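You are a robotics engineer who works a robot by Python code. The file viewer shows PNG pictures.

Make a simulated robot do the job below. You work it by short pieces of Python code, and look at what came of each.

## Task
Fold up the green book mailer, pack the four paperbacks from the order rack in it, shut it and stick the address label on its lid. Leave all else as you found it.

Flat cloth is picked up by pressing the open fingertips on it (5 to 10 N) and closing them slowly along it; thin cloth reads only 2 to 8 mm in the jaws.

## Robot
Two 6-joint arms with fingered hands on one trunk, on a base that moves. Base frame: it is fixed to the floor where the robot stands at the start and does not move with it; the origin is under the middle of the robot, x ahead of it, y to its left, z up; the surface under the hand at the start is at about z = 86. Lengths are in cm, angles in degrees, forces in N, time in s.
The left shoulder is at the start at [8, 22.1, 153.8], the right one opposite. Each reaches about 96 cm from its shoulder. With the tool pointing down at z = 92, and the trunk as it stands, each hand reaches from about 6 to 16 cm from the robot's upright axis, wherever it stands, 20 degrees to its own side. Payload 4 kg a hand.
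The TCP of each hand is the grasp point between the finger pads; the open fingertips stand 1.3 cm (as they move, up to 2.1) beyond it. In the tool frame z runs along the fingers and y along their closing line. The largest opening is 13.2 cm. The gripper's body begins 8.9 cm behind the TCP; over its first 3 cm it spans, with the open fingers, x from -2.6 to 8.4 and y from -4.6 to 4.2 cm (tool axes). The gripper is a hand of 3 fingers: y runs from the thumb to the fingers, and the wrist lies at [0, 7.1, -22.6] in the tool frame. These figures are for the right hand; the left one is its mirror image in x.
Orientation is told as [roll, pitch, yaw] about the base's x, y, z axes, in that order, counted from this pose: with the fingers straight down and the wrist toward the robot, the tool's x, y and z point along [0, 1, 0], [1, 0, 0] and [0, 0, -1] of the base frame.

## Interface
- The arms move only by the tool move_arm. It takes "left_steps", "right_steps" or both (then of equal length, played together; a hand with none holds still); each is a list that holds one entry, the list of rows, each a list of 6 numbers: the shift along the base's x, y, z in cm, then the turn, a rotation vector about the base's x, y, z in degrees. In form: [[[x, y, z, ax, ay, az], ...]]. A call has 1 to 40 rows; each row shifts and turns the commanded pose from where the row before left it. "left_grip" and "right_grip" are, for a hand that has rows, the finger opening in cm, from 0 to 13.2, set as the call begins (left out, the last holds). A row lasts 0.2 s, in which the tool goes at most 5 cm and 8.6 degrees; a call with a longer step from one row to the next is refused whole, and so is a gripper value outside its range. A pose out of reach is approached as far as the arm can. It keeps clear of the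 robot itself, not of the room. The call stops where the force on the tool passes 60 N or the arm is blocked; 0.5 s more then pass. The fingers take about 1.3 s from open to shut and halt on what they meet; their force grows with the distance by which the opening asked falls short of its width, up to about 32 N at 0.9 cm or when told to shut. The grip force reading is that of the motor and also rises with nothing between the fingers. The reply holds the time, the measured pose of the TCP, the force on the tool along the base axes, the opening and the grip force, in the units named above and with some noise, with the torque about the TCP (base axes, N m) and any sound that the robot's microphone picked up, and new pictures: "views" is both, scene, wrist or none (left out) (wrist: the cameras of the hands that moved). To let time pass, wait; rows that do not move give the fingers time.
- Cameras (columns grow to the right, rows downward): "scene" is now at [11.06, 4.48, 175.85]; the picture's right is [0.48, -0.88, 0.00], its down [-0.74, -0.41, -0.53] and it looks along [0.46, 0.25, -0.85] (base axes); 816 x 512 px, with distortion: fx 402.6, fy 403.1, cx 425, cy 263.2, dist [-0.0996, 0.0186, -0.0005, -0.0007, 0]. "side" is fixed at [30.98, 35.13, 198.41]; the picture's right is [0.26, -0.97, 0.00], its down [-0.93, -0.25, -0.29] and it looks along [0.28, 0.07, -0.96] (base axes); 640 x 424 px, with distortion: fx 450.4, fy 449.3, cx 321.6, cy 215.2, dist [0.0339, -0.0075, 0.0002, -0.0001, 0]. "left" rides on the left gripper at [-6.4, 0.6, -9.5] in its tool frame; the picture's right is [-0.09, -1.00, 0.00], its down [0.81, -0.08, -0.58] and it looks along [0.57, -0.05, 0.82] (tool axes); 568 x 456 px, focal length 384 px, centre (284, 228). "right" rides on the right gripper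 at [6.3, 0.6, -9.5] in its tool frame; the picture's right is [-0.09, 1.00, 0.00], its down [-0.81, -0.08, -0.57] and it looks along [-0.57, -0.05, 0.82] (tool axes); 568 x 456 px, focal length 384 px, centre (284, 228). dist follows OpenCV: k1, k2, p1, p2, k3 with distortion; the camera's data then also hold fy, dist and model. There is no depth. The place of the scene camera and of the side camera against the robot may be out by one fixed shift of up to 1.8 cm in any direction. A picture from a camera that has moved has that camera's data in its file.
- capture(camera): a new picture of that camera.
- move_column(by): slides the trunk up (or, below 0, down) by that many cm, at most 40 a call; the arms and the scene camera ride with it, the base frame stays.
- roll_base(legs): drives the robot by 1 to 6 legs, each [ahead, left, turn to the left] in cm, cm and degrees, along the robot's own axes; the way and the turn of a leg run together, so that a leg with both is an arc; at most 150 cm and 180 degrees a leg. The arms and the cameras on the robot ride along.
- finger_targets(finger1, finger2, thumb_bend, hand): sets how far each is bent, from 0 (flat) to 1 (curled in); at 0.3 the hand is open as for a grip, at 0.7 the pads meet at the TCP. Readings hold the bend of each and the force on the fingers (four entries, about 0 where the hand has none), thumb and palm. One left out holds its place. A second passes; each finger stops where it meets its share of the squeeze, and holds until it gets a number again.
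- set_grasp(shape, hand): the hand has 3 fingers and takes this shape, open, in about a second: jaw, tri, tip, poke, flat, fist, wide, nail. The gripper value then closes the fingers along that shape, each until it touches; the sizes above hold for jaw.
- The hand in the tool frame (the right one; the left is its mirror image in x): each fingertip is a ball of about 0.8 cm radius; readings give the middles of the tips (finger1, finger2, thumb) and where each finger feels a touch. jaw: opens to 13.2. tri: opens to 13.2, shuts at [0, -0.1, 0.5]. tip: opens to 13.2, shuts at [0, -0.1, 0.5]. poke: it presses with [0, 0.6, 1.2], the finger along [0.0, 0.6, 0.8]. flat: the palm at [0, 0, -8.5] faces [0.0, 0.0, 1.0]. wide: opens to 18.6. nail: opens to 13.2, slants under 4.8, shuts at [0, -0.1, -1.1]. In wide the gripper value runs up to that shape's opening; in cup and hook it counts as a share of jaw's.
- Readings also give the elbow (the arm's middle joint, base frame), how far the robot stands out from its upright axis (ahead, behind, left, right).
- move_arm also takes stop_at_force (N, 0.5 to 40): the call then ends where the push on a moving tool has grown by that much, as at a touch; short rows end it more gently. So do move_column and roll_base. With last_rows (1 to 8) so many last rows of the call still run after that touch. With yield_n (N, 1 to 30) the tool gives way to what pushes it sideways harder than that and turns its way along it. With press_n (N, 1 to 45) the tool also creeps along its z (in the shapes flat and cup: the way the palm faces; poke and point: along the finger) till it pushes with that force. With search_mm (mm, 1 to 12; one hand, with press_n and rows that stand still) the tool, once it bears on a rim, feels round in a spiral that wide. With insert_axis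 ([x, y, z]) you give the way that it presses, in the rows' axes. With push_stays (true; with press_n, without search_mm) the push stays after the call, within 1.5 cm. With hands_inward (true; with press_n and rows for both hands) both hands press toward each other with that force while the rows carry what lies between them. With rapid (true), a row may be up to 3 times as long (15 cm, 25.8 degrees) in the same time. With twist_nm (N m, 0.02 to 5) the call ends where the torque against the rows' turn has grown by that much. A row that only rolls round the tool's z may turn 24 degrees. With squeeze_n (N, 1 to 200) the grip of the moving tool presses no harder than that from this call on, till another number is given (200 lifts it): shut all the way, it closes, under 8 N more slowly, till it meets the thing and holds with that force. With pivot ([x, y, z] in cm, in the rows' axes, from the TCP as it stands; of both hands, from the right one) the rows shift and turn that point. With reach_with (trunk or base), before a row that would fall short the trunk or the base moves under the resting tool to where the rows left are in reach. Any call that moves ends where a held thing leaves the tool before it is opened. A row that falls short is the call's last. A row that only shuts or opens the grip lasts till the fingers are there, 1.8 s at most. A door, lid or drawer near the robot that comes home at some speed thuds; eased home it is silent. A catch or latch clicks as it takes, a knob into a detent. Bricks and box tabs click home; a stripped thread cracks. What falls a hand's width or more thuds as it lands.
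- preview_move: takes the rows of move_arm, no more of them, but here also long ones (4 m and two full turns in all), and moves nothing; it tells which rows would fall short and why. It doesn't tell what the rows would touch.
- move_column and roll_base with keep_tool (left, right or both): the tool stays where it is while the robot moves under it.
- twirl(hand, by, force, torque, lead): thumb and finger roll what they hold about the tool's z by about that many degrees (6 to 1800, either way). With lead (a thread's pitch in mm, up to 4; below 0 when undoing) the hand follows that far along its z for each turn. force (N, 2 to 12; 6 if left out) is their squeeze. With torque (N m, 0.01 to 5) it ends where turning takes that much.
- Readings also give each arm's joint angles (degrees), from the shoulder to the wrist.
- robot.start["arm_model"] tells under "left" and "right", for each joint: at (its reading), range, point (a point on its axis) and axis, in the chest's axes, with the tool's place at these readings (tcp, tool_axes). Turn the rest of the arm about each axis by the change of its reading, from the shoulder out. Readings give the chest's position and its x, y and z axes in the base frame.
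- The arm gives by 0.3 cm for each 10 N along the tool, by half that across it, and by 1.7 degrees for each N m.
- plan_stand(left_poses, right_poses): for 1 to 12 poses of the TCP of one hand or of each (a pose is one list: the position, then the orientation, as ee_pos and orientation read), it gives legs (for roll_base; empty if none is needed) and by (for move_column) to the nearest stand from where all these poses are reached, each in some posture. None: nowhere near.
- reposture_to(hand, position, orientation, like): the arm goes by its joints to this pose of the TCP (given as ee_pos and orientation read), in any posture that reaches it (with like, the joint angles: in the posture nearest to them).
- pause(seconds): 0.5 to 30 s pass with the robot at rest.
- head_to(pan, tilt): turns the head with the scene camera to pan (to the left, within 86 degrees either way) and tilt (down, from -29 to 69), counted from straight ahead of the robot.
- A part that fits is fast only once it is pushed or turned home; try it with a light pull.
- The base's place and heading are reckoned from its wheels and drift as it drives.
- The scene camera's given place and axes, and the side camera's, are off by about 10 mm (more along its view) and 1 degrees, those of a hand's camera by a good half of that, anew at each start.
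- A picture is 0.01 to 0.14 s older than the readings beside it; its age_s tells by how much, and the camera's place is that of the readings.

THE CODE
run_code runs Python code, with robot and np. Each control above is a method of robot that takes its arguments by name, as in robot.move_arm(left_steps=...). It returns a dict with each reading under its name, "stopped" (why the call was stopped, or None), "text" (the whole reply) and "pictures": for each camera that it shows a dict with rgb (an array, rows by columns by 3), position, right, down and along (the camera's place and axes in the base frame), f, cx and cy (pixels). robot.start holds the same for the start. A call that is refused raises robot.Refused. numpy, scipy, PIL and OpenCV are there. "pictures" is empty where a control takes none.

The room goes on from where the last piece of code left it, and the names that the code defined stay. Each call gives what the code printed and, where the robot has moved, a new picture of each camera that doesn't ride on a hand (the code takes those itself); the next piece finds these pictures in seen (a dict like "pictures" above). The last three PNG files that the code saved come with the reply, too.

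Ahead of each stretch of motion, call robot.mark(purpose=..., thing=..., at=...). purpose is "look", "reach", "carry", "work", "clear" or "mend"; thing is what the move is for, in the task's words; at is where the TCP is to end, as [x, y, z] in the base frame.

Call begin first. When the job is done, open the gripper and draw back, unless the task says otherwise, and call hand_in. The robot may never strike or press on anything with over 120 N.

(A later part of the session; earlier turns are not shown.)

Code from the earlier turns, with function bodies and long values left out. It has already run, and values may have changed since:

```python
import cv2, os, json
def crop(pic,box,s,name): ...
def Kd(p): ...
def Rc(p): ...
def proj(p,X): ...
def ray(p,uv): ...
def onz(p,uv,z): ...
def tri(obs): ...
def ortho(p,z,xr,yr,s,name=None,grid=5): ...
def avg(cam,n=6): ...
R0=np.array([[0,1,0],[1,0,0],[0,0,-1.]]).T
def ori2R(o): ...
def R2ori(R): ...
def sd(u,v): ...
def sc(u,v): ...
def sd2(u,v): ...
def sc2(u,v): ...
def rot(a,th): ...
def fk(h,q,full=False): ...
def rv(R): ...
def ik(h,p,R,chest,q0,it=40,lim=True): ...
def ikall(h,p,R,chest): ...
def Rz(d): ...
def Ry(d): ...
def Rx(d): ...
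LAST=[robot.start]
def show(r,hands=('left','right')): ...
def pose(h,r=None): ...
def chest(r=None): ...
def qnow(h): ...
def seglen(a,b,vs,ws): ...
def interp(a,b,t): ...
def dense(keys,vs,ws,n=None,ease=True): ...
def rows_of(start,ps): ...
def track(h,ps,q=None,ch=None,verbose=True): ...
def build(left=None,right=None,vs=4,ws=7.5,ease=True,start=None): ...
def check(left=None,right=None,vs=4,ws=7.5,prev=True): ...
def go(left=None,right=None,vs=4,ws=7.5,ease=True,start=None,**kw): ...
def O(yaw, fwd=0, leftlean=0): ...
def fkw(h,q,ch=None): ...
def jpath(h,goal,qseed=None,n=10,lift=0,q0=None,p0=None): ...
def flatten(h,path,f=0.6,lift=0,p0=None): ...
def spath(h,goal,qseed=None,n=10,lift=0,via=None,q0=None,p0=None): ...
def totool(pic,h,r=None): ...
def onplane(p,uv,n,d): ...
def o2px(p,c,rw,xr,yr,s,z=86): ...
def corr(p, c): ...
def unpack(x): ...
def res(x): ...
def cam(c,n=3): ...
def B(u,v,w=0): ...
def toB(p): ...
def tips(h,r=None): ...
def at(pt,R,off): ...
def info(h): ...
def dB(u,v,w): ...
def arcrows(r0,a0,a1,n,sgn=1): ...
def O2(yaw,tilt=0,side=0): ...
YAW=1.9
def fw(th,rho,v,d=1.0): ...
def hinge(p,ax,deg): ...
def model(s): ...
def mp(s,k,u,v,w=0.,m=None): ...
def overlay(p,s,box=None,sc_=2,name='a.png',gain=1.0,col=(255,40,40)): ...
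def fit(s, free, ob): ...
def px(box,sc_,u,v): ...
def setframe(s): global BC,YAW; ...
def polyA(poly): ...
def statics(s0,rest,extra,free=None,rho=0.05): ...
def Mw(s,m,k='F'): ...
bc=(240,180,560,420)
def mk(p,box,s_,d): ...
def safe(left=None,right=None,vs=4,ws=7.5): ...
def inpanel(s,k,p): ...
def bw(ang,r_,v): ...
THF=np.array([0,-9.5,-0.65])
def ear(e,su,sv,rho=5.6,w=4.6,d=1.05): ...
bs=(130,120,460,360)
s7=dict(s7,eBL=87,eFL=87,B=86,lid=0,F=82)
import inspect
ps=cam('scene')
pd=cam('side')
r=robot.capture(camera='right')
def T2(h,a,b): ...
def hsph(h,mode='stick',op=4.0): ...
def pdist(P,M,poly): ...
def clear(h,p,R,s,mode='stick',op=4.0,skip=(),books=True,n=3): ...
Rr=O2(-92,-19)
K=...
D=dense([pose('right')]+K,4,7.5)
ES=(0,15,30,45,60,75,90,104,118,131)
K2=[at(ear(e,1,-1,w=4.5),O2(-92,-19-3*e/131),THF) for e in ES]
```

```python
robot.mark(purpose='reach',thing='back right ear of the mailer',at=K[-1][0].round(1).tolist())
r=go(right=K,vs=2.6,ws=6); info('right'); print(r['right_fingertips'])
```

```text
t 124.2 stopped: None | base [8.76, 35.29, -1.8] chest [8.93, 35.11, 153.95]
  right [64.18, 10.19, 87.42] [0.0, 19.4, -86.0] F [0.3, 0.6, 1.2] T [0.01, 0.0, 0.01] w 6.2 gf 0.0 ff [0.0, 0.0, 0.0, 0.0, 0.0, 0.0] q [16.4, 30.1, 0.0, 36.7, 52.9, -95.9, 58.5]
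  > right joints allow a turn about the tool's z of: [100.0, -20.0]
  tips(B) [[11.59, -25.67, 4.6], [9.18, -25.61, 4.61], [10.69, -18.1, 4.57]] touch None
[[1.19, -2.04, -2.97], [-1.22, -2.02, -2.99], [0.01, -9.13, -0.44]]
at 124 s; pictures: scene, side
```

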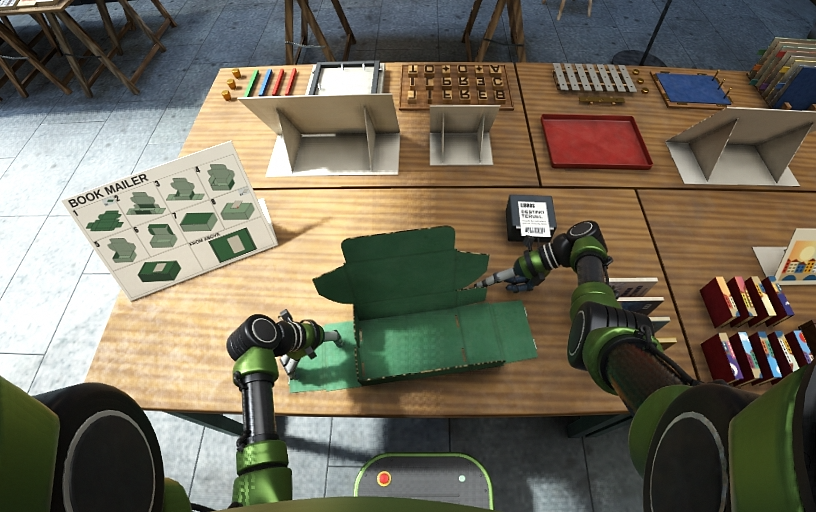

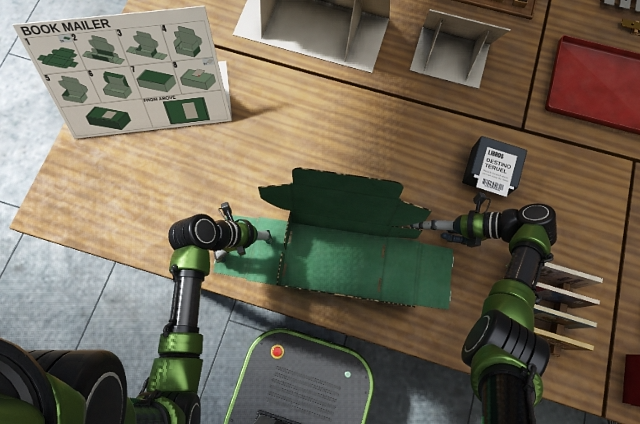

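```python
THR=np.array([0,-9.15,-0.45])
K2=[at(ear(e,1,-1,w=4.5),O2(-92,-19-2*e/131),THR) for e in ES]
safe(right=K2,vs=1.6)
robot.mark(purpose='work',thing='back right ear of the mailer',at=K2[-1][0].round(1).tolist())
r=go(right=K2,vs=1.6,ws=6); info('right'); print(r['right_fingertips'])
ps=cam('scene'); pd=cam('side'); s8=dict(s7,eBR=131)
overlay(ps,s8,bc,4,'a.png',1.3); overlay(pd,s8,bs,3.5,'b.png',1.5)
```

```text
right n 11 maxerr 0.02 bad [] min [  10.   10.   40.   53. -102.   59.] max [ 18.  28.  66.  57. -97.  70.] end [ 10.  10.  66.  57. -97.  70.] step 6.0
t 127.0 stopped: None | base [8.76, 35.29, -1.8] chest [8.63, 35.14, 153.87]
  right [55.9, 18.12, 86.82] [0.0, 20.5, -85.9] F [-0.2, -1.2, -0.5] T [0.1, 0.0, 0.03] w 6.25 gf 0.5 ff [0.0, 0.0, 0.1, 0.0, 1.1, 0.0] q [10.3, 9.4, 0.0, 66.7, 57.2, -97.2, 69.5]
  > right joints allow a turn about the tool's z of: [90.0, -40.0]
  tips(B) [[4.2, -16.97, 4.02], [1.79, -16.91, 4.03], [3.28, -9.4, 4.13]] touch [None, None, [0.45, -10.33, -0.25]]
[[1.19, -2.04, -2.97], [-1.22, -2.02, -2.99], [0.01, -9.13, -0.44]]
at 127 s; pictures: scene, side, a.png, b.png
```

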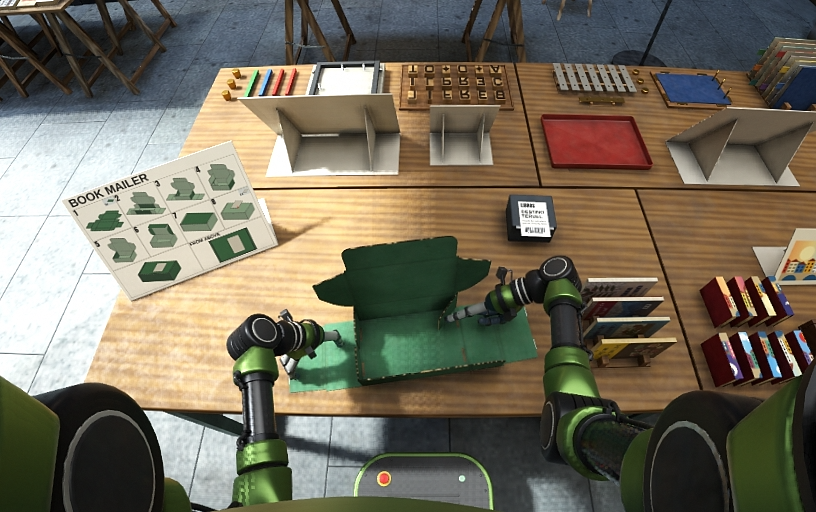

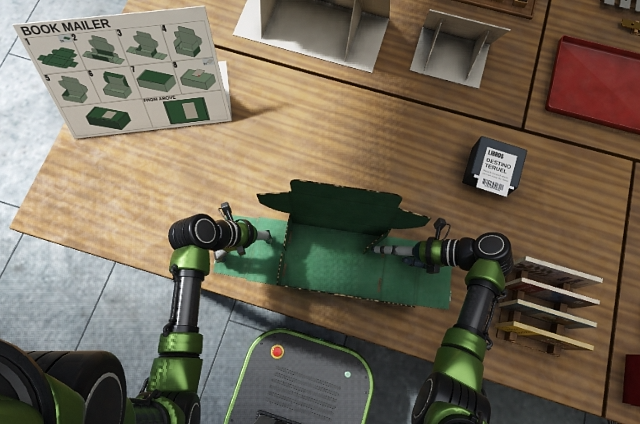

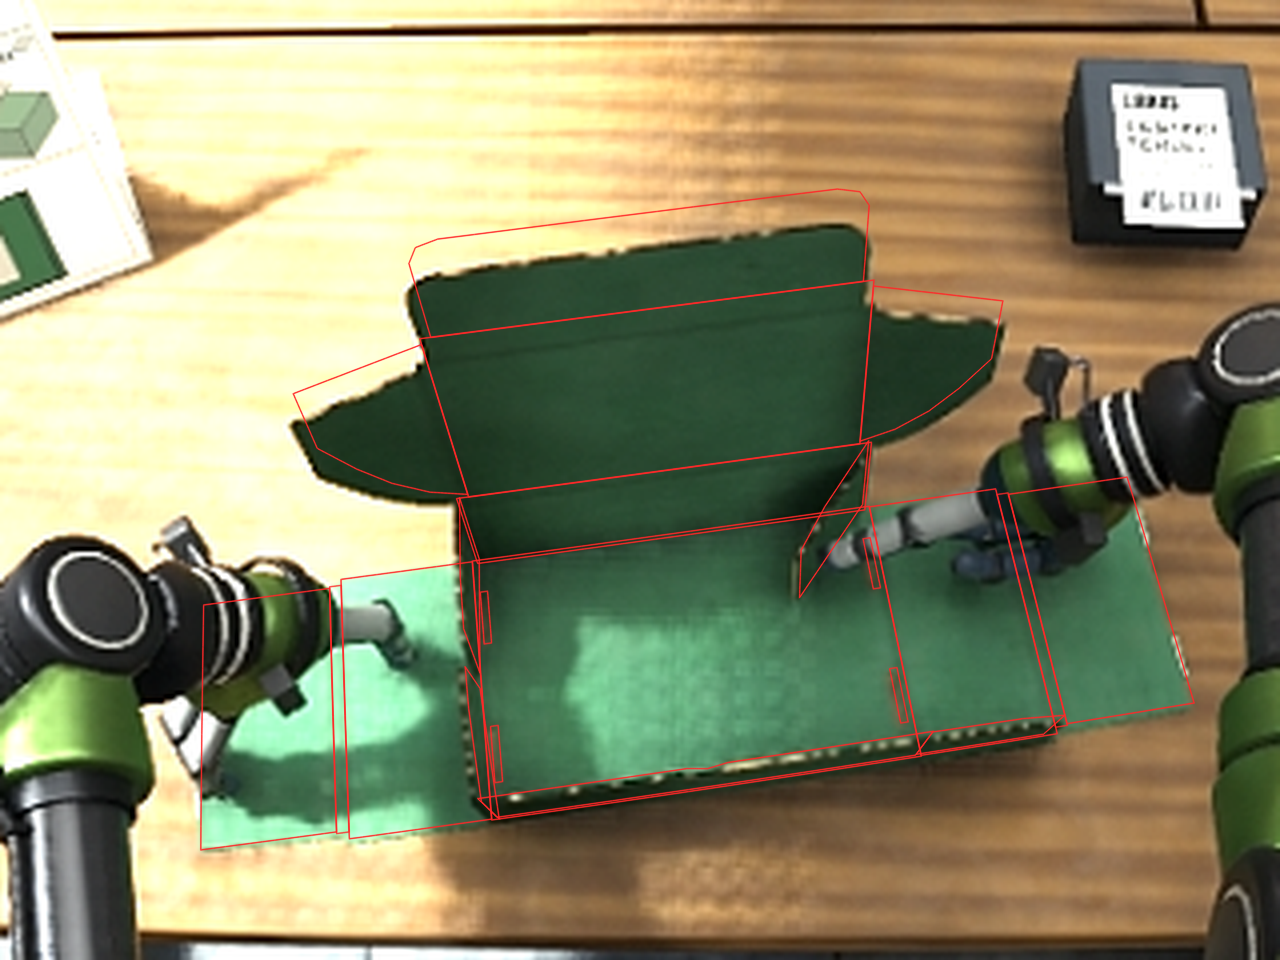

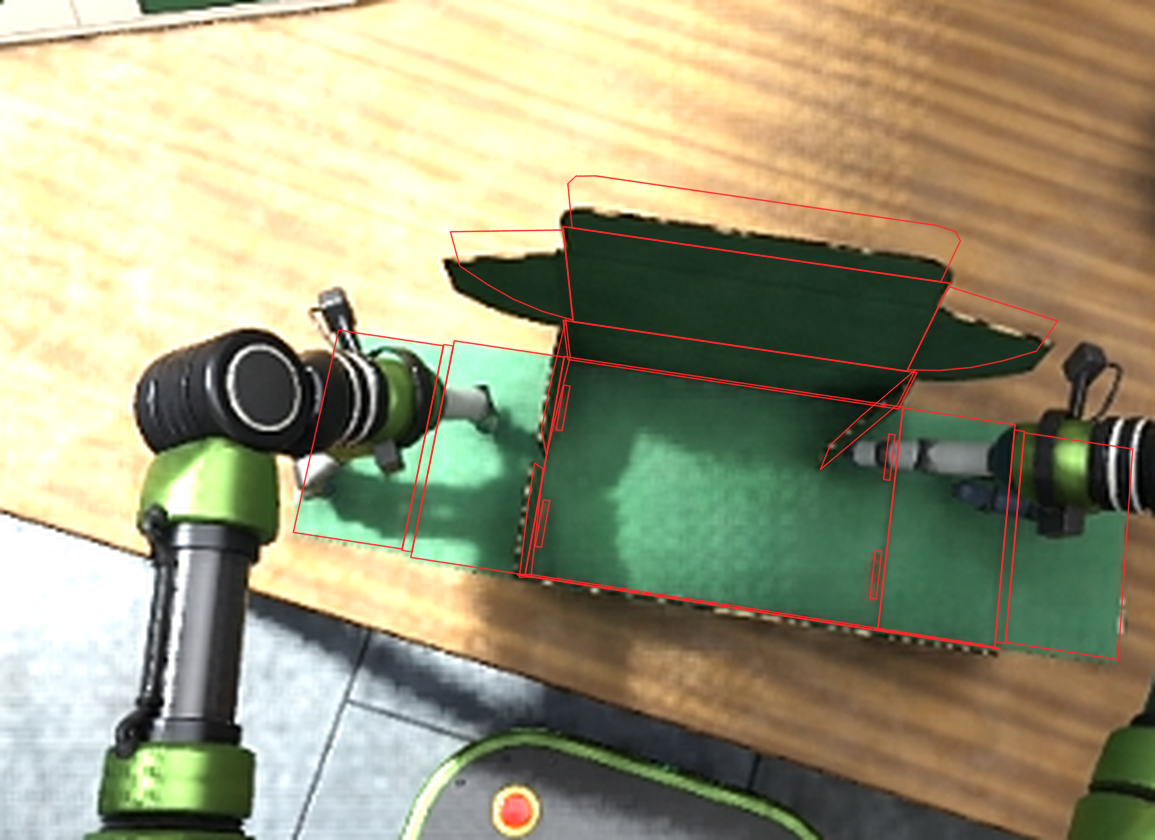

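```python
s8=dict(s7,eBR=87,B=88)
Rf=O2(-92,-19)
K=[at(B(3.2,-13.6,4.6),O2(-92,-20),THR),at(B(0.5,-16.4,6.3),Rf,THR),at(B(-5.5,-18,9.6),Rf,THR),at(B(-10.4,-18,9.6),Rf,THR),at(B(-11.8,-17.9,7.6),Rf,THR),at(B(-11.3,-17.8,4.8),Rf,THR)]
for p,R in dense([pose('right')]+K,2.6,6): print(toB(p+R@THR).round(1),clear('right',p,R,s8))
K2=[at(ear(e,-1,-1,w=4.5)+np.array(dB(-0.7*(e/131)**2*0-0.6,0,0)),O2(-92,-19-2*e/131),THR) for e in ES]
for e,(p,R) in zip(ES,K2): print(e,toB(p+R@THR).round(1),clear('right',p,R,dict(s8,eFR=e)))
check(right=K+K2,vs=2.6)
```

```text
[  3.2 -10.7   4.3] [('eBR:thumb', -0.8), ('bR:fing', 0.8), ('oR:fing', 0.8)]
[  3.2 -13.2   4.6] [('eBR:thumb', -0.7), ('iR:fing', 1.2), ('table:fing', 1.5)]
[  1.8 -15.    5.5] [('eBR:thumb', 1.1), ('iR:fing', 2.2), ('table:fing', 2.5)]
[  0.1 -16.5   6.5] [('eBR:thumb', 2.5), ('iR:fing', 3.3), ('table:fing', 3.6)]
[ -2.1 -17.1   7.7] [('eBR:thumb', 4.2), ('iR:fing', 4.5), ('table:fing', 4.8)]
[ -4.3 -17.7   8.9] [('eFR:thumb', 4.2), ('iR:fing', 5.7), ('table:fing', 6.0)]
[ -6.6 -18.    9.6] [('eFR:thumb', 2.5), ('F:thumb', 5.4), ('iR:fing', 6.4)]
[ -9.2 -18.    9.6] [('eFR:thumb', 1.5), ('F:thumb', 4.9), ('iR:fing', 6.4)]
[-11.2 -17.9   8.4] [('eFR:thumb', 1.4), ('F:thumb', 4.8), ('table:fing', 5.5)]
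[-11.5 -17.8   6.1] [('eFR:thumb', 1.3), ('table:fing', 3.2), ('iR:fing', 3.9)]
[-11.3 -17.8   4.8] [('eFR:thumb', 1.2), ('table:fing', 1.9), ('iR:fing', 2.8)]
0 [-10.  -17.8   4.5] [('eFR:thumb', -0.1), ('table:fing', 1.6), ('iR:fing', 1.7)]
15 [ -8.5 -17.9   4.5] [('eFR:thumb', -0.1), ('iR:fing', 1.2), ('table:fing', 1.5)]
30 [ -7.  -17.6   4.5] [('eFR:thumb', -0.1), ('iR:fing', 1.2), ('table:fing', 1.5)]
45 [ -5.7 -17.    4.5] [('eFR:thumb', -0.2), ('iR:fing', 1.2), ('table:fing', 1.5)]
60 [ -4.6 -16.    4.5] [('eFR:thumb', -0.2), ('iR:fing', 1.1), ('table:fing', 1.4)]
75 [ -3.8 -14.7   4.5] [('eFR:thumb', -0.3), ('iR:fing', 1.1), ('table:fing', 1.4)]
90 [ -3.3 -13.3   4.5] [('eFR:thumb', -0.3), ('iR:fing', 1.0), ('table:fing', 1.3)]
104 [ -3.2 -11.9   4.5] [('eFR:thumb', -0.3), ('iR:fing', 1.0), ('bR:fing', 1.1)]
118 [ -3.5 -10.5   4.5] [('eFR:thumb', -0.3), ('bR:fing', 1.0), ('oR:fing', 1.0)]
131 [-4.  -9.4  4.5] [('eFR:thumb', -0.3), ('oR:fing', 0.9), ('bR:fing', 1.1)]
right n 17 maxerr 2.59 bad [6, 7, 8, 9] min [  12.   -6.   64.   49. -115.   60.] max [ 32.  12.  93.  57. -98.  70.] end [  14.   -1.   79.   57. -101.   70.] step 6.0
right hand would fall short: row 7, 8, 9 (row 7: joint 5 at its end (1 is at the shoulder); short by 1.4 cm and 0.0 degrees; another posture of the arm reaches the last pose; with reach_with the robot looks for a place from which the rows are in reach)
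right fingertips at the last pose, as now bent (base frame): [[49.8, 18.4, 90.6], [47.4, 18.2, 90.6], [48.1, 25.9, 91.0]]
at 127 s; pictures: scene, side
```

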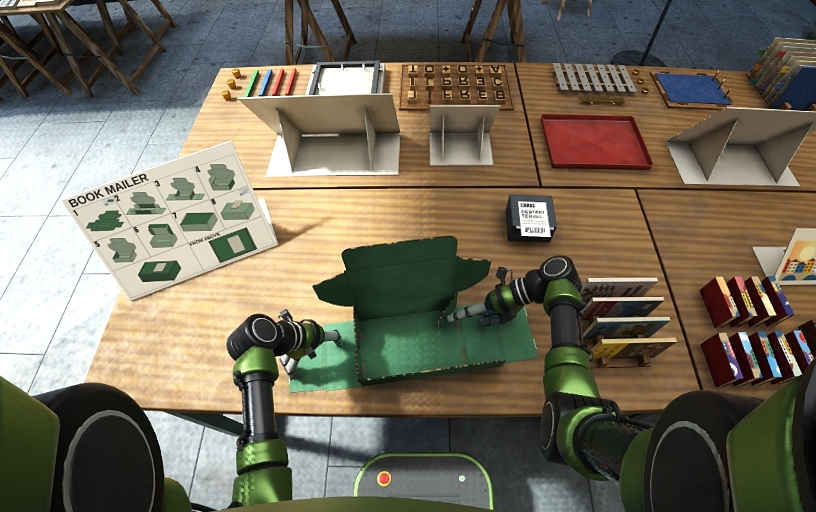

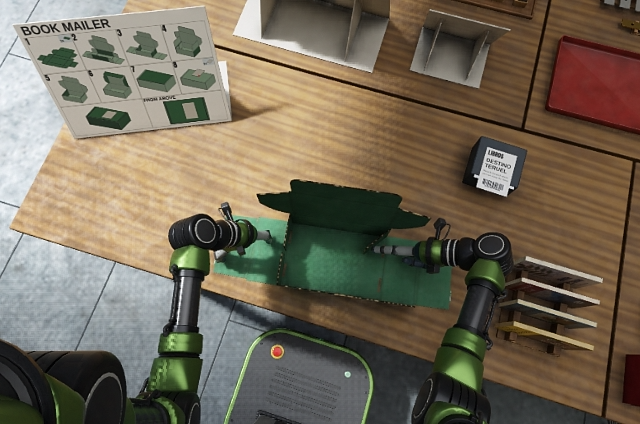

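```python
Rf=O2(-106,-18)
K=[at(B(3.2,-13.6,4.6),O2(-94,-20),THR),at(B(0.5,-16.4,6.3),O2(-98,-19),THR),at(B(-5.5,-18,9.6),O2(-104,-18),THR),at(B(-10.4,-18,9.6),Rf,THR),at(B(-11.8,-17.9,7.6),Rf,THR),at(B(-11.3,-17.8,4.8),Rf,THR)]
K2=[at(ear(e,-1,-1,w=4.5)+np.array(dB(-0.6,0,0)),O2(-106+6*e/131,-18-2*e/131),THR) for e in ES]
print(min(clear('right',p,R,s8,skip=('eBR',))[0][1] for p,R in dense([pose('right')]+K,2.6,6)))
for e,(p,R) in zip(ES,K2): print(e,clear('right',p,R,dict(s8,eFR=e)))
safe(right=K,vs=2.8,ws=6); 
robot.mark(purpose='reach',thing='front right ear of the mailer',at=K[-1][0].round(1).tolist())
r=go(right=K,vs=2.8,ws=6); info('right')
if r['stopped'] is None and np.linalg.norm(pose('right')[0]-K[-1][0])<0.6:
    safe(right=K2,vs=1.6)
    robot.mark(purpose='work',thing='front right ear of the mailer',at=K2[-1][0].round(1).tolist())
    r=go(right=K2,vs=1.6,ws=6); info('right')
ps=cam('scene'); pd=cam('side'); s9=dict(s8,eFR=131)
overlay(ps,s9,bc,4,'a.png',1.3); overlay(pd,s9,bs,3.5,'b.png',1.5)
```

```text
0.8
0 [('eFR:thumb', -0.1), ('table:fing', 1.8), ('iR:fing', 3.7)]
15 [('eFR:thumb', -0.1), ('table:fing', 1.7), ('iR:fing', 2.4)]
30 [('eFR:thumb', -0.2), ('iR:fing', 1.5), ('table:fing', 1.7)]
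45 [('eFR:thumb', -0.2), ('iR:fing', 1.3), ('table:fing', 1.6)]
60 [('eFR:thumb', -0.3), ('iR:fing', 1.3), ('table:fing', 1.6)]
75 [('eFR:thumb', -0.3), ('iR:fing', 1.3), ('table:fing', 1.6)]
90 [('eFR:thumb', -0.3), ('iR:fing', 1.2), ('table:fing', 1.5)]
104 [('eFR:thumb', -0.3), ('iR:fing', 1.2), ('bR:fing', 1.2)]
118 [('eFR:thumb', -0.3), ('oR:fing', 1.1), ('bR:fing', 1.1)]
131 [('eFR:thumb', -0.3), ('oR:fing', 1.1), ('bR:fing', 1.3)]
right n 11 maxerr 0.00 bad [] min [  12.  -13.   66.   51. -112.   66.] max [ 37.  11. 100.  57. -98.  76.] end [  36.  -12.   93.   51. -108.   66.] step 7.0
t 129.8 stopped: None | base [8.76, 35.29, -1.8] chest [8.6, 35.13, 153.87]
  right [40.21, 8.13, 87.89] [0.0, 18.4, -99.7] F [0.1, -0.2, -0.1] T [0.01, 0.0, 0.02] w 6.28 gf 0.1 ff [0.0, 0.0, 0.1, 0.1, 0.1, 0.1] q [37.3, -12.6, 0.0, 93.4, 51.5, -109.5, 65.3]
  > right joints allow a turn about the tool's z of: [60.0, -10.0]
  tips(B) [[-12.27, -25.43, 5.05], [-14.6, -24.79, 5.06], [-11.3, -17.75, 4.97]] touch None
right n 11 maxerr 0.01 bad [] min [  15.  -12.   84.   52. -108.   66.] max [ 36.  -4.  92.  58. -96.  74.] end [ 15.  -6.  85.  58. -96.  74.] step 2.0
t 132.6 stopped: None | base [8.76, 35.29, -1.8] chest [8.62, 35.14, 153.87]
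  right [47.68, 17.38, 87.4] [-0.3, 19.6, -94.4] F [-0.1, -1.1, -0.2] T [0.03, 0.04, -0.07] w 6.27 gf 0.5 ff [0.0, 0.1, 0.0, 0.0, 1.3, 0.0] q [15.0, -6.8, 0.0, 86.3, 57.5, -95.9, 74.5]
  > right joints allow a turn about the tool's z of: [90.0, -40.0]
  tips(B) [[-3.92, -16.97, 4.58], [-6.3, -16.56, 4.6], [-3.76, -9.3, 4.67]] touch [None, None, [-0.44, -10.38, -0.16]]
at 133 s; pictures: scene, side, a.png, b.png
```

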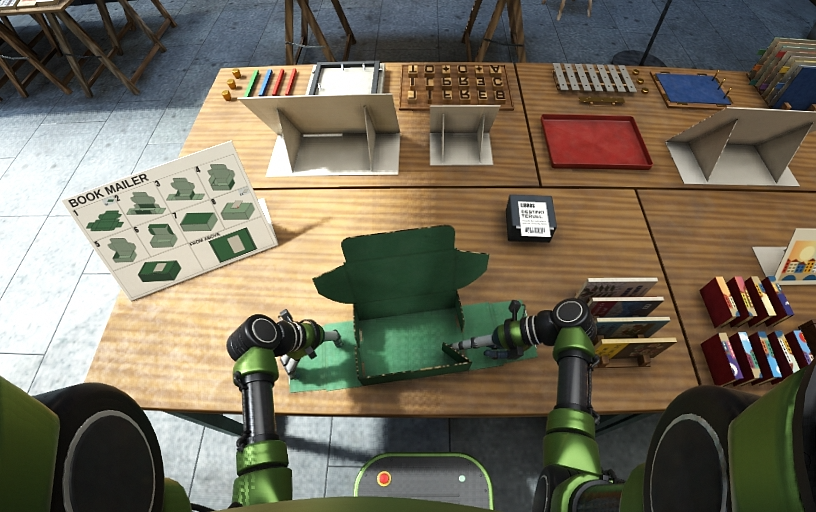

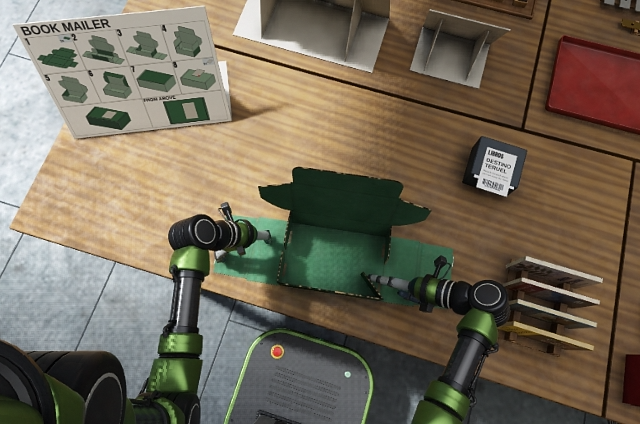

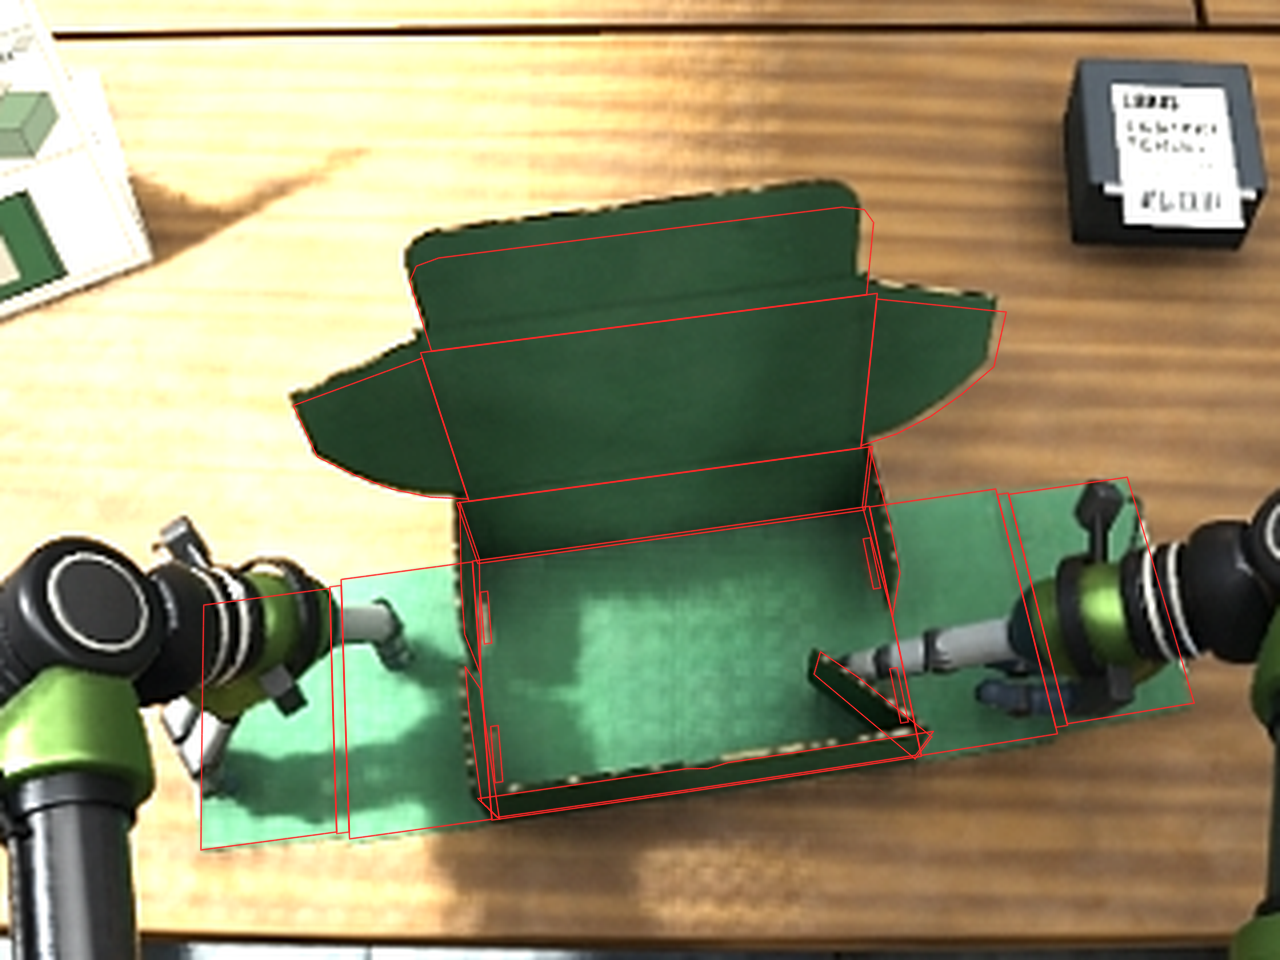

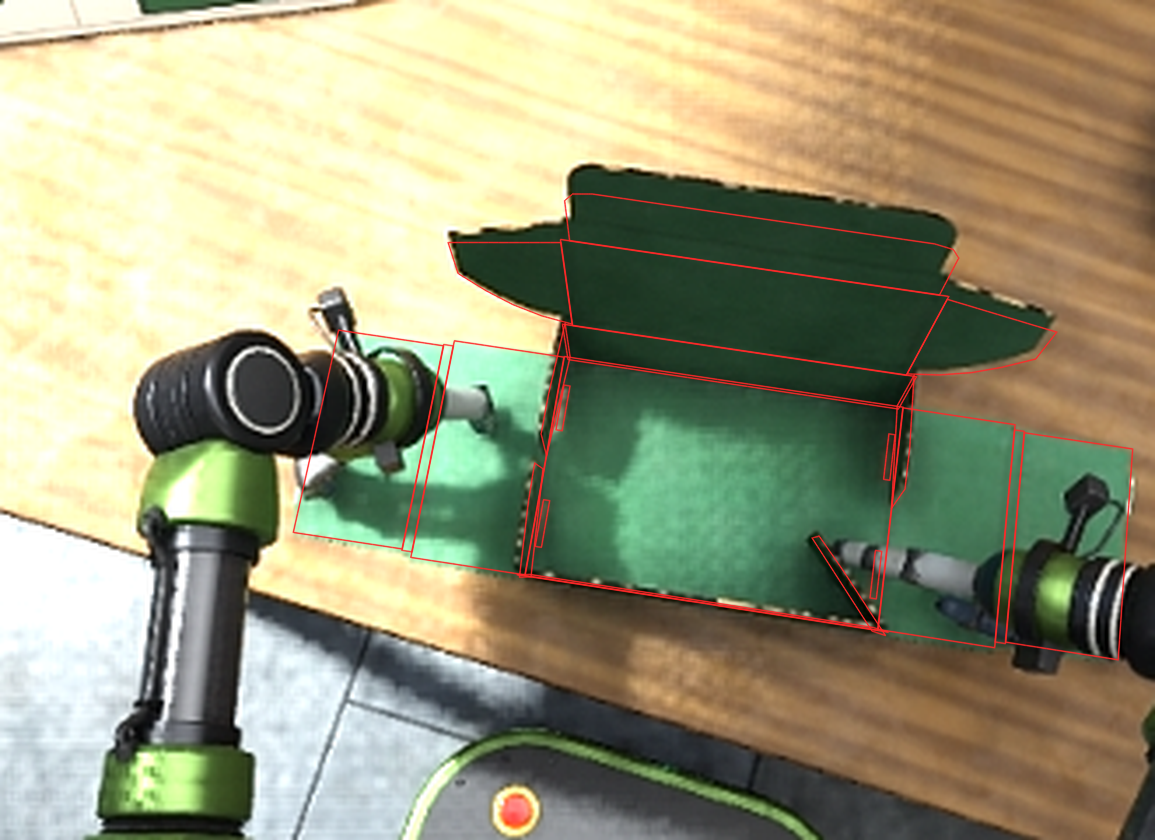

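```python
print([ (j['range']) for j in robot.start['arm_model']['right']['joints']] if 'joints' in robot.start['arm_model']['right'] else robot.start['arm_model']['right'])
s9=dict(s7,B=85,F=83,eBR=87,eFR=87)
q0=qnow('right'); ch=chest()
for v in (0,):
  for lean in (0,15,25,35,45,55):
    out=[]
    for tilt in (0,5,10,15,20,25,30):
        R=Rz(YAW)@Ry(-tilt)@Rx(lean)@R0
        p=mp(s9,'F',-14,v,-0.15)+[0,0,2]
        q=q0
        for pp,RR in dense([pose('right'),(p,R)],4,7.5): q,e=ik('right',pp,RR,ch,q)
        out.append((tilt,round(e,1),q.round().astype(int).tolist()) if e<0.3 else (tilt,round(e,1)))
    print(lean,[o for o in out if len(o)==3][:2])
```

```text
{'at': [-10.03, 59.08, 0.0, 17.01, 7.14, -115.41, 10.78], 'range': [[-107.0, 107.0], [-66.0, 124.0], [0.0, 0.0], [2.0, 147.0], [-164.0, 164.0], [-115.0, 115.0], [-172.0, 172.0]], 'point': [[7.54, -22.37, 10.36], [7.57, -22.35, 0.0], [17.09, -20.66, -5.75], [41.21, -16.38, -15.91], [50.79, -14.68, -22.2], [73.04, -10.74, -27.72], [68.56, -10.73, -33.1]], 'axis': [[0.0028, 0.0018, -1.0], [0.1742, -0.9847, -0.0013], [0.0, 0.0, 0.0], [0.1742, -0.9847, -0.0013], [0.9565, 0.1695, -0.2374], [0.1438, -0.9821, -0.1219], [-0.6397, 0.0018, -0.7687]], 'slides': [False, False, False, False, False, False, False], 'tcp': [66.06, -10.68, -50.31], 'tool_axes': [[0.0, 1.0, 0.0024], [1.0, 0.0, 0.0041], [0.0041, 0.0024, -1.0]]}
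0 [(20, 0.0, [-43, -7, 105, 12, -115, 38]), (25, 0.0, [-45, -9, 107, 9, -110, 39])]
15 [(15, 0.1, [-32, -8, 105, 23, -115, 23]), (20, 0.0, [-33, -11, 108, 20, -110, 22])]
25 [(15, 0.0, [-26, -10, 104, 29, -114, 13]), (20, 0.0, [-27, -12, 107, 26, -109, 11])]
35 [(15, 0.0, [-19, -10, 102, 34, -113, 2]), (20, 0.0, [-20, -12, 104, 32, -109, -1])]
45 [(15, 0.0, [-14, -9, 97, 40, -114, -9]), (20, 0.0, [-14, -11, 99, 38, -110, -12])]
55 [(15, 0.0, [-9, -7, 90, 44, -115, -19]), (20, 0.0, [-9, -9, 93, 43, -112, -23])]
at 133 s; pictures: none, as the robot has not moved
```

```python
RP=Rz(YAW)@Ry(-19)@Rx(20)@R0
TJ=np.array([0,0,0.45])
PW=mp(s9,'F',-13.5,-1.5,-0.15); print(toB(PW))
pin=at(PW,RP,TJ)
above=(pin[0]-RP[:,2]*6.5+np.array(dB(0.6,0,0)),Rz(YAW)@Ry(-21)@Rx(20)@R0)
K=[at(B(-3.6,-13.8,5.2),O2(-98,-19),THR),at(B(-3.8,-14.8,10.5),O2(-88,-12),THR),(B(-6,-15,11.5),O(-55,8,18)),above]
for p,R in dense([pose('right')]+K,4,8): print(toB(p).round(1),toB(p+R@THR).round(1),clear('right',p,R,s9))
check(right=K,vs=4,ws=8)
print(clear('right',*above,s9,'jaw',13.2), clear('right',*pin,s9,'jaw',4.5))
```

```text
[-8.8  -1.5   5.16]
[ -5.1 -19.6   1.4] [ -3.7 -11.2   4.9] [('eFR:thumb', -0.7), ('iR:fing', 1.6), ('bR:fing', 1.6)]
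[ -4.5 -22.5   3.1] [ -3.6 -14.    6.3] [('eFR:thumb', 0.1), ('iR:fing', 3.3), ('table:fing', 3.6)]
[ -3.7 -23.4   6.9] [ -3.8 -14.6   9.4] [('eFR:thumb', 1.4), ('eBR:thumb', 4.8), ('F:thumb', 4.9)]
[ -3.9 -22.3   8.7] [ -5.  -13.5  11.1] [('eFR:thumb', 2.4), ('F:thumb', 4.3), ('eBR:thumb', 6.6)]
[ -4.5 -20.3   9.5] [ -6.8 -11.8  11.9] [('eFR:thumb', 3.4), ('F:thumb', 3.7), ('wR:cam', 6.7)]
[ -5.  -18.3  10.2] [ -8.6 -10.1  12.6] [('F:thumb', 3.9), ('eFR:thumb', 4.6), ('wR:cam', 7.3)]
[ -5.6 -16.3  11. ] [-10.2  -8.7  13.2] [('F:thumb', 4.7), ('eFR:fing', 5.6), ('eBR:fing', 8.0)]
[ -6.2 -14.5  11.5] [-11.8  -7.5  13.3] [('eFR:fing', 4.9), ('F:thumb', 5.3), ('eBR:fing', 8.0)]
[ -6.8 -13.1  11.5] [-13.3  -6.7  12.7] [('eFR:fing', 4.5), ('F:fing', 4.9), ('eBR:fing', 8.1)]
[ -7.3 -11.6  11.5] [-14.6  -6.1  12.1] [('eFR:fing', 4.0), ('F:fing', 4.2), ('eBR:fing', 8.5)]
[ -7.9 -10.2  11.4] [-15.8  -5.6  11.4] [('eFR:fing', 3.8), ('F:fing', 3.9), ('eBR:fing', 9.1)]
[-8.4 -8.8 11.4] [-16.8  -5.2  10.7] [('F:fing', 3.8), ('eFR:fing', 4.0), ('eBR:fing', 9.6)]
[-9.  -7.4 11.4] [-17.6  -4.8  10.1] [('F:fing', 3.9), ('eFR:fing', 4.6), ('table:thumb', 9.5)]
[-9.5 -6.  11.4] [-18.3  -4.5   9.4] [('F:fing', 3.9), ('eFR:fing', 5.5), ('table:thumb', 8.8)]
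[-10.1  -4.6  11.3] [-18.8  -4.2   8.8] [('F:fing', 4.0), ('eFR:fing', 6.6), ('table:thumb', 8.2)]
[-10.3  -3.9  11.3] [-19.   -4.    8.5] [('F:fing', 4.0), ('eFR:fing', 7.3), ('table:thumb', 7.9)]
right n 16 maxerr 4.25 bad [4, 5, 6, 7, 8, 9, 10, 11, 12, 13, 14, 15] min [ -24.  -16.   85.   22. -115.   13.] max [ 20.  -0. 118.  56. -99.  75.] end [ -24.  -16.  118.   22. -115.   13.] step 7.0
right hand would fall short: row 5, 6, 7, 8, 10 (row 5: joint 5 at its end (1 is at the shoulder); short by 2.2 cm and 8.0 degrees; another posture of the arm reaches the last pose; with reach_with the robot looks for a place from which the rows are in reach)
right fingertips at the last pose, as now bent (base frame): [[38.0, 30.4, 99.8], [38.6, 28.2, 99.0], [32.3, 29.5, 94.7]]
[('F:thumb', 6.9), ('table:thumb', 7.7), ('eFR:fing', 8.3)] [('F:fing', 1.8), ('table:thumb', 3.6), ('base:thumb', 4.6)]
at 133 s; pictures: scene, side
```

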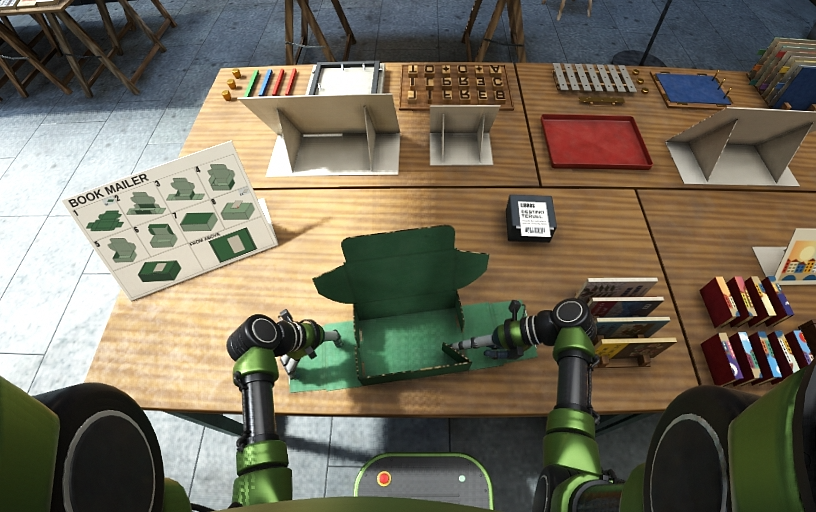

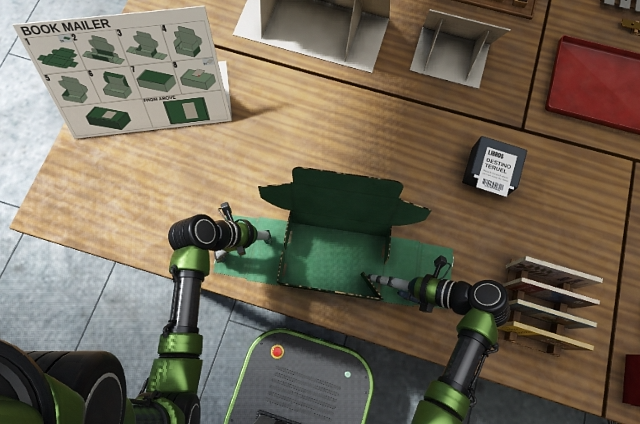

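```python
print([l for l in LAST[0]['text'].split('\n') if 'trunk' in l])
def pitchpt(P,a):
    q=toB(P)-np.array([8.3,0,-0.3]); return B(*(Ry(a)@q+np.array([8.3,0,-0.3])))
print(toB(pitchpt(PW,18)))
cp,cR=chest()
for dz in (0,5,8,12):
    ch=(cp+[0,0,dz],cR); o=[]
    for nm,P in (('pin',PW),('lift',pitchpt(PW,18)),('above',PW+[0,0,6])):
        for tilt in range(0,36,2):
            R=Rz(YAW)@Ry(-tilt)@Rx(20)@R0
            q,e=ik('right',at(P,R,TJ)[0],R,ch,[-28,-10,105,25,-110,15])
            if e<0.1 and abs(q[4])<113: o.append((nm,tilt,q.round().astype(int).tolist())); break
    p,R=at(B(-5.3,31.5,1.1),O2(92,-7),THR); q,e=ik('left',p,R,ch,qnow('left'))
    p,R=at(B(-3,7,8),O2(92,-25),[0,-6.3,0.9]); q2,e2=ik('left',p,R,ch,qnow('left'))
    print(dz,o,'\n   left',q.round(),round(e,1),q2.round(),round(e2,1))
```

```text
['trunk travel left (down, up): [-79.2, 4.8]']
[-6.28 -1.5  10.18]
0 [('pin', 16, [-26, -10, 103, 24, -111, 13]), ('lift', 24, [-27, -11, 112, 21, -112, 14]), ('above', 24, [-28, -15, 117, 22, -112, 16])] 
   left [  53.   -1.   82.   35. -113.   52.] 0.0 [ 17. -15.  99.  65. -94.  83.] 0.0
5 [('pin', 6, [-24, -3, 87, 26, -113, 11]), ('lift', 16, [-25, -7, 99, 23, -112, 12]), ('above', 16, [-26, -10, 105, 24, -113, 14])] 
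   left [  53.    1.   70.   34. -105.   46.] 0.0 [ 17. -12.  89.  64. -90.  75.] 0.0
8 [('pin', 0, [-23, 2, 75, 27, -112, 10]), ('lift', 10, [-24, -3, 90, 25, -113, 11]), ('above', 12, [-25, -8, 97, 25, -112, 13])] 
   left [  53.    4.   62.   33. -100.   43.] 0.0 [ 17. -11.  82.  64. -88.  70.] 0.0
12 [('pin', 0, [-23, 5, 64, 26, -105, 6]), ('lift', 2, [-23, 4, 75, 26, -112, 9]), ('above', 4, [-24, -2, 83, 26, -113, 11])] 
   left [ 53.   9.  46.  32. -92.  37.] 0.0 [ 17.  -7.  71.  65. -85.  64.] 0.0
at 133 s; pictures: none, as the robot has not moved
```

```python
K=[at(B(-3.6,-13.2,5.0),O2(-99,-19),THR),at(B(-3.8,-14.9,6.6),O2(-96,-16),THR)]
safe(right=K,vs=2.5)
robot.mark(purpose='clear',thing='front right ear of the mailer',at=K[-1][0].round(1).tolist())
r=go(right=K,vs=2.5)
robot.mark(purpose='clear',thing='mailer blank',at=(pose('right')[0]+[0,0,4.5]).round(1).tolist())
r=robot.move_column(by=4.5); show(r,('left','right')); info('left'); info('right')
ps=cam('scene'); pd=cam('side')
overlay(ps,s9,bc,4,'a.png',1.3); overlay(pd,s9,bs,3.5,'b.png',1.5)
```

```text
right n 4 maxerr 0.00 bad [] min [  16.   -5.   84.   52. -106.   72.] max [ 21.  -2.  87.  57. -97.  74.] end [  21.   -2.   87.   52. -106.   73.] step 4.0
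t 133.9 stopped: None | base [8.76, 35.29, -1.8] chest [8.62, 35.15, 153.87]
  right [48.65, 11.68, 89.86] [0.5, 16.2, -89.3] F [0.9, -0.4, -0.5] T [-0.01, 0.02, -0.04] w 6.29 gf 0.1 ff [0.0, 0.1, 0.1, 0.0, 0.0, 0.0] q [21.2, -2.7, 0.0, 87.9, 52.6, -106.6, 71.6]
  > right joints allow a turn about the tool's z of: [90.0, -10.0]
t 135.2 stopped: None | base [8.76, 35.29, -1.8] chest [8.95, 35.37, 158.19]
  left [48.19, 58.04, 91.14] [0.0, 0.8, 122.9] F [0.5, 0.1, -0.2] T [-0.01, 0.02, -0.01] w 10.74 gf 0.1 ff [0.0, 0.0, 0.0, 0.0, 0.0, 0.0] q [17.5, -15.5, 0.0, 99.4, 40.3, -73.8, 99.5]
  right [48.89, 11.68, 94.37] [0.5, 16.2, -89.3] F [-0.1, -0.4, 0.2] T [0.0, 0.01, -0.01] w 6.3 gf 0.0 ff [0.0, 0.1, 0.1, 0.0, 0.1, 0.0] q [21.2, -2.8, 0.0, 88.2, 52.6, -106.7, 72.0]
  tips(B) [[-2.11, 28.59, 4.12], [-4.18, 27.58, 4.05], [2.31, 17.18, 4.47]] touch None
  tips(B) [[-3.41, -22.44, 11.5], [-5.82, -22.23, 11.49], [-3.86, -14.75, 11.18]] touch None
at 135 s; pictures: scene, side, a.png, b.png
```

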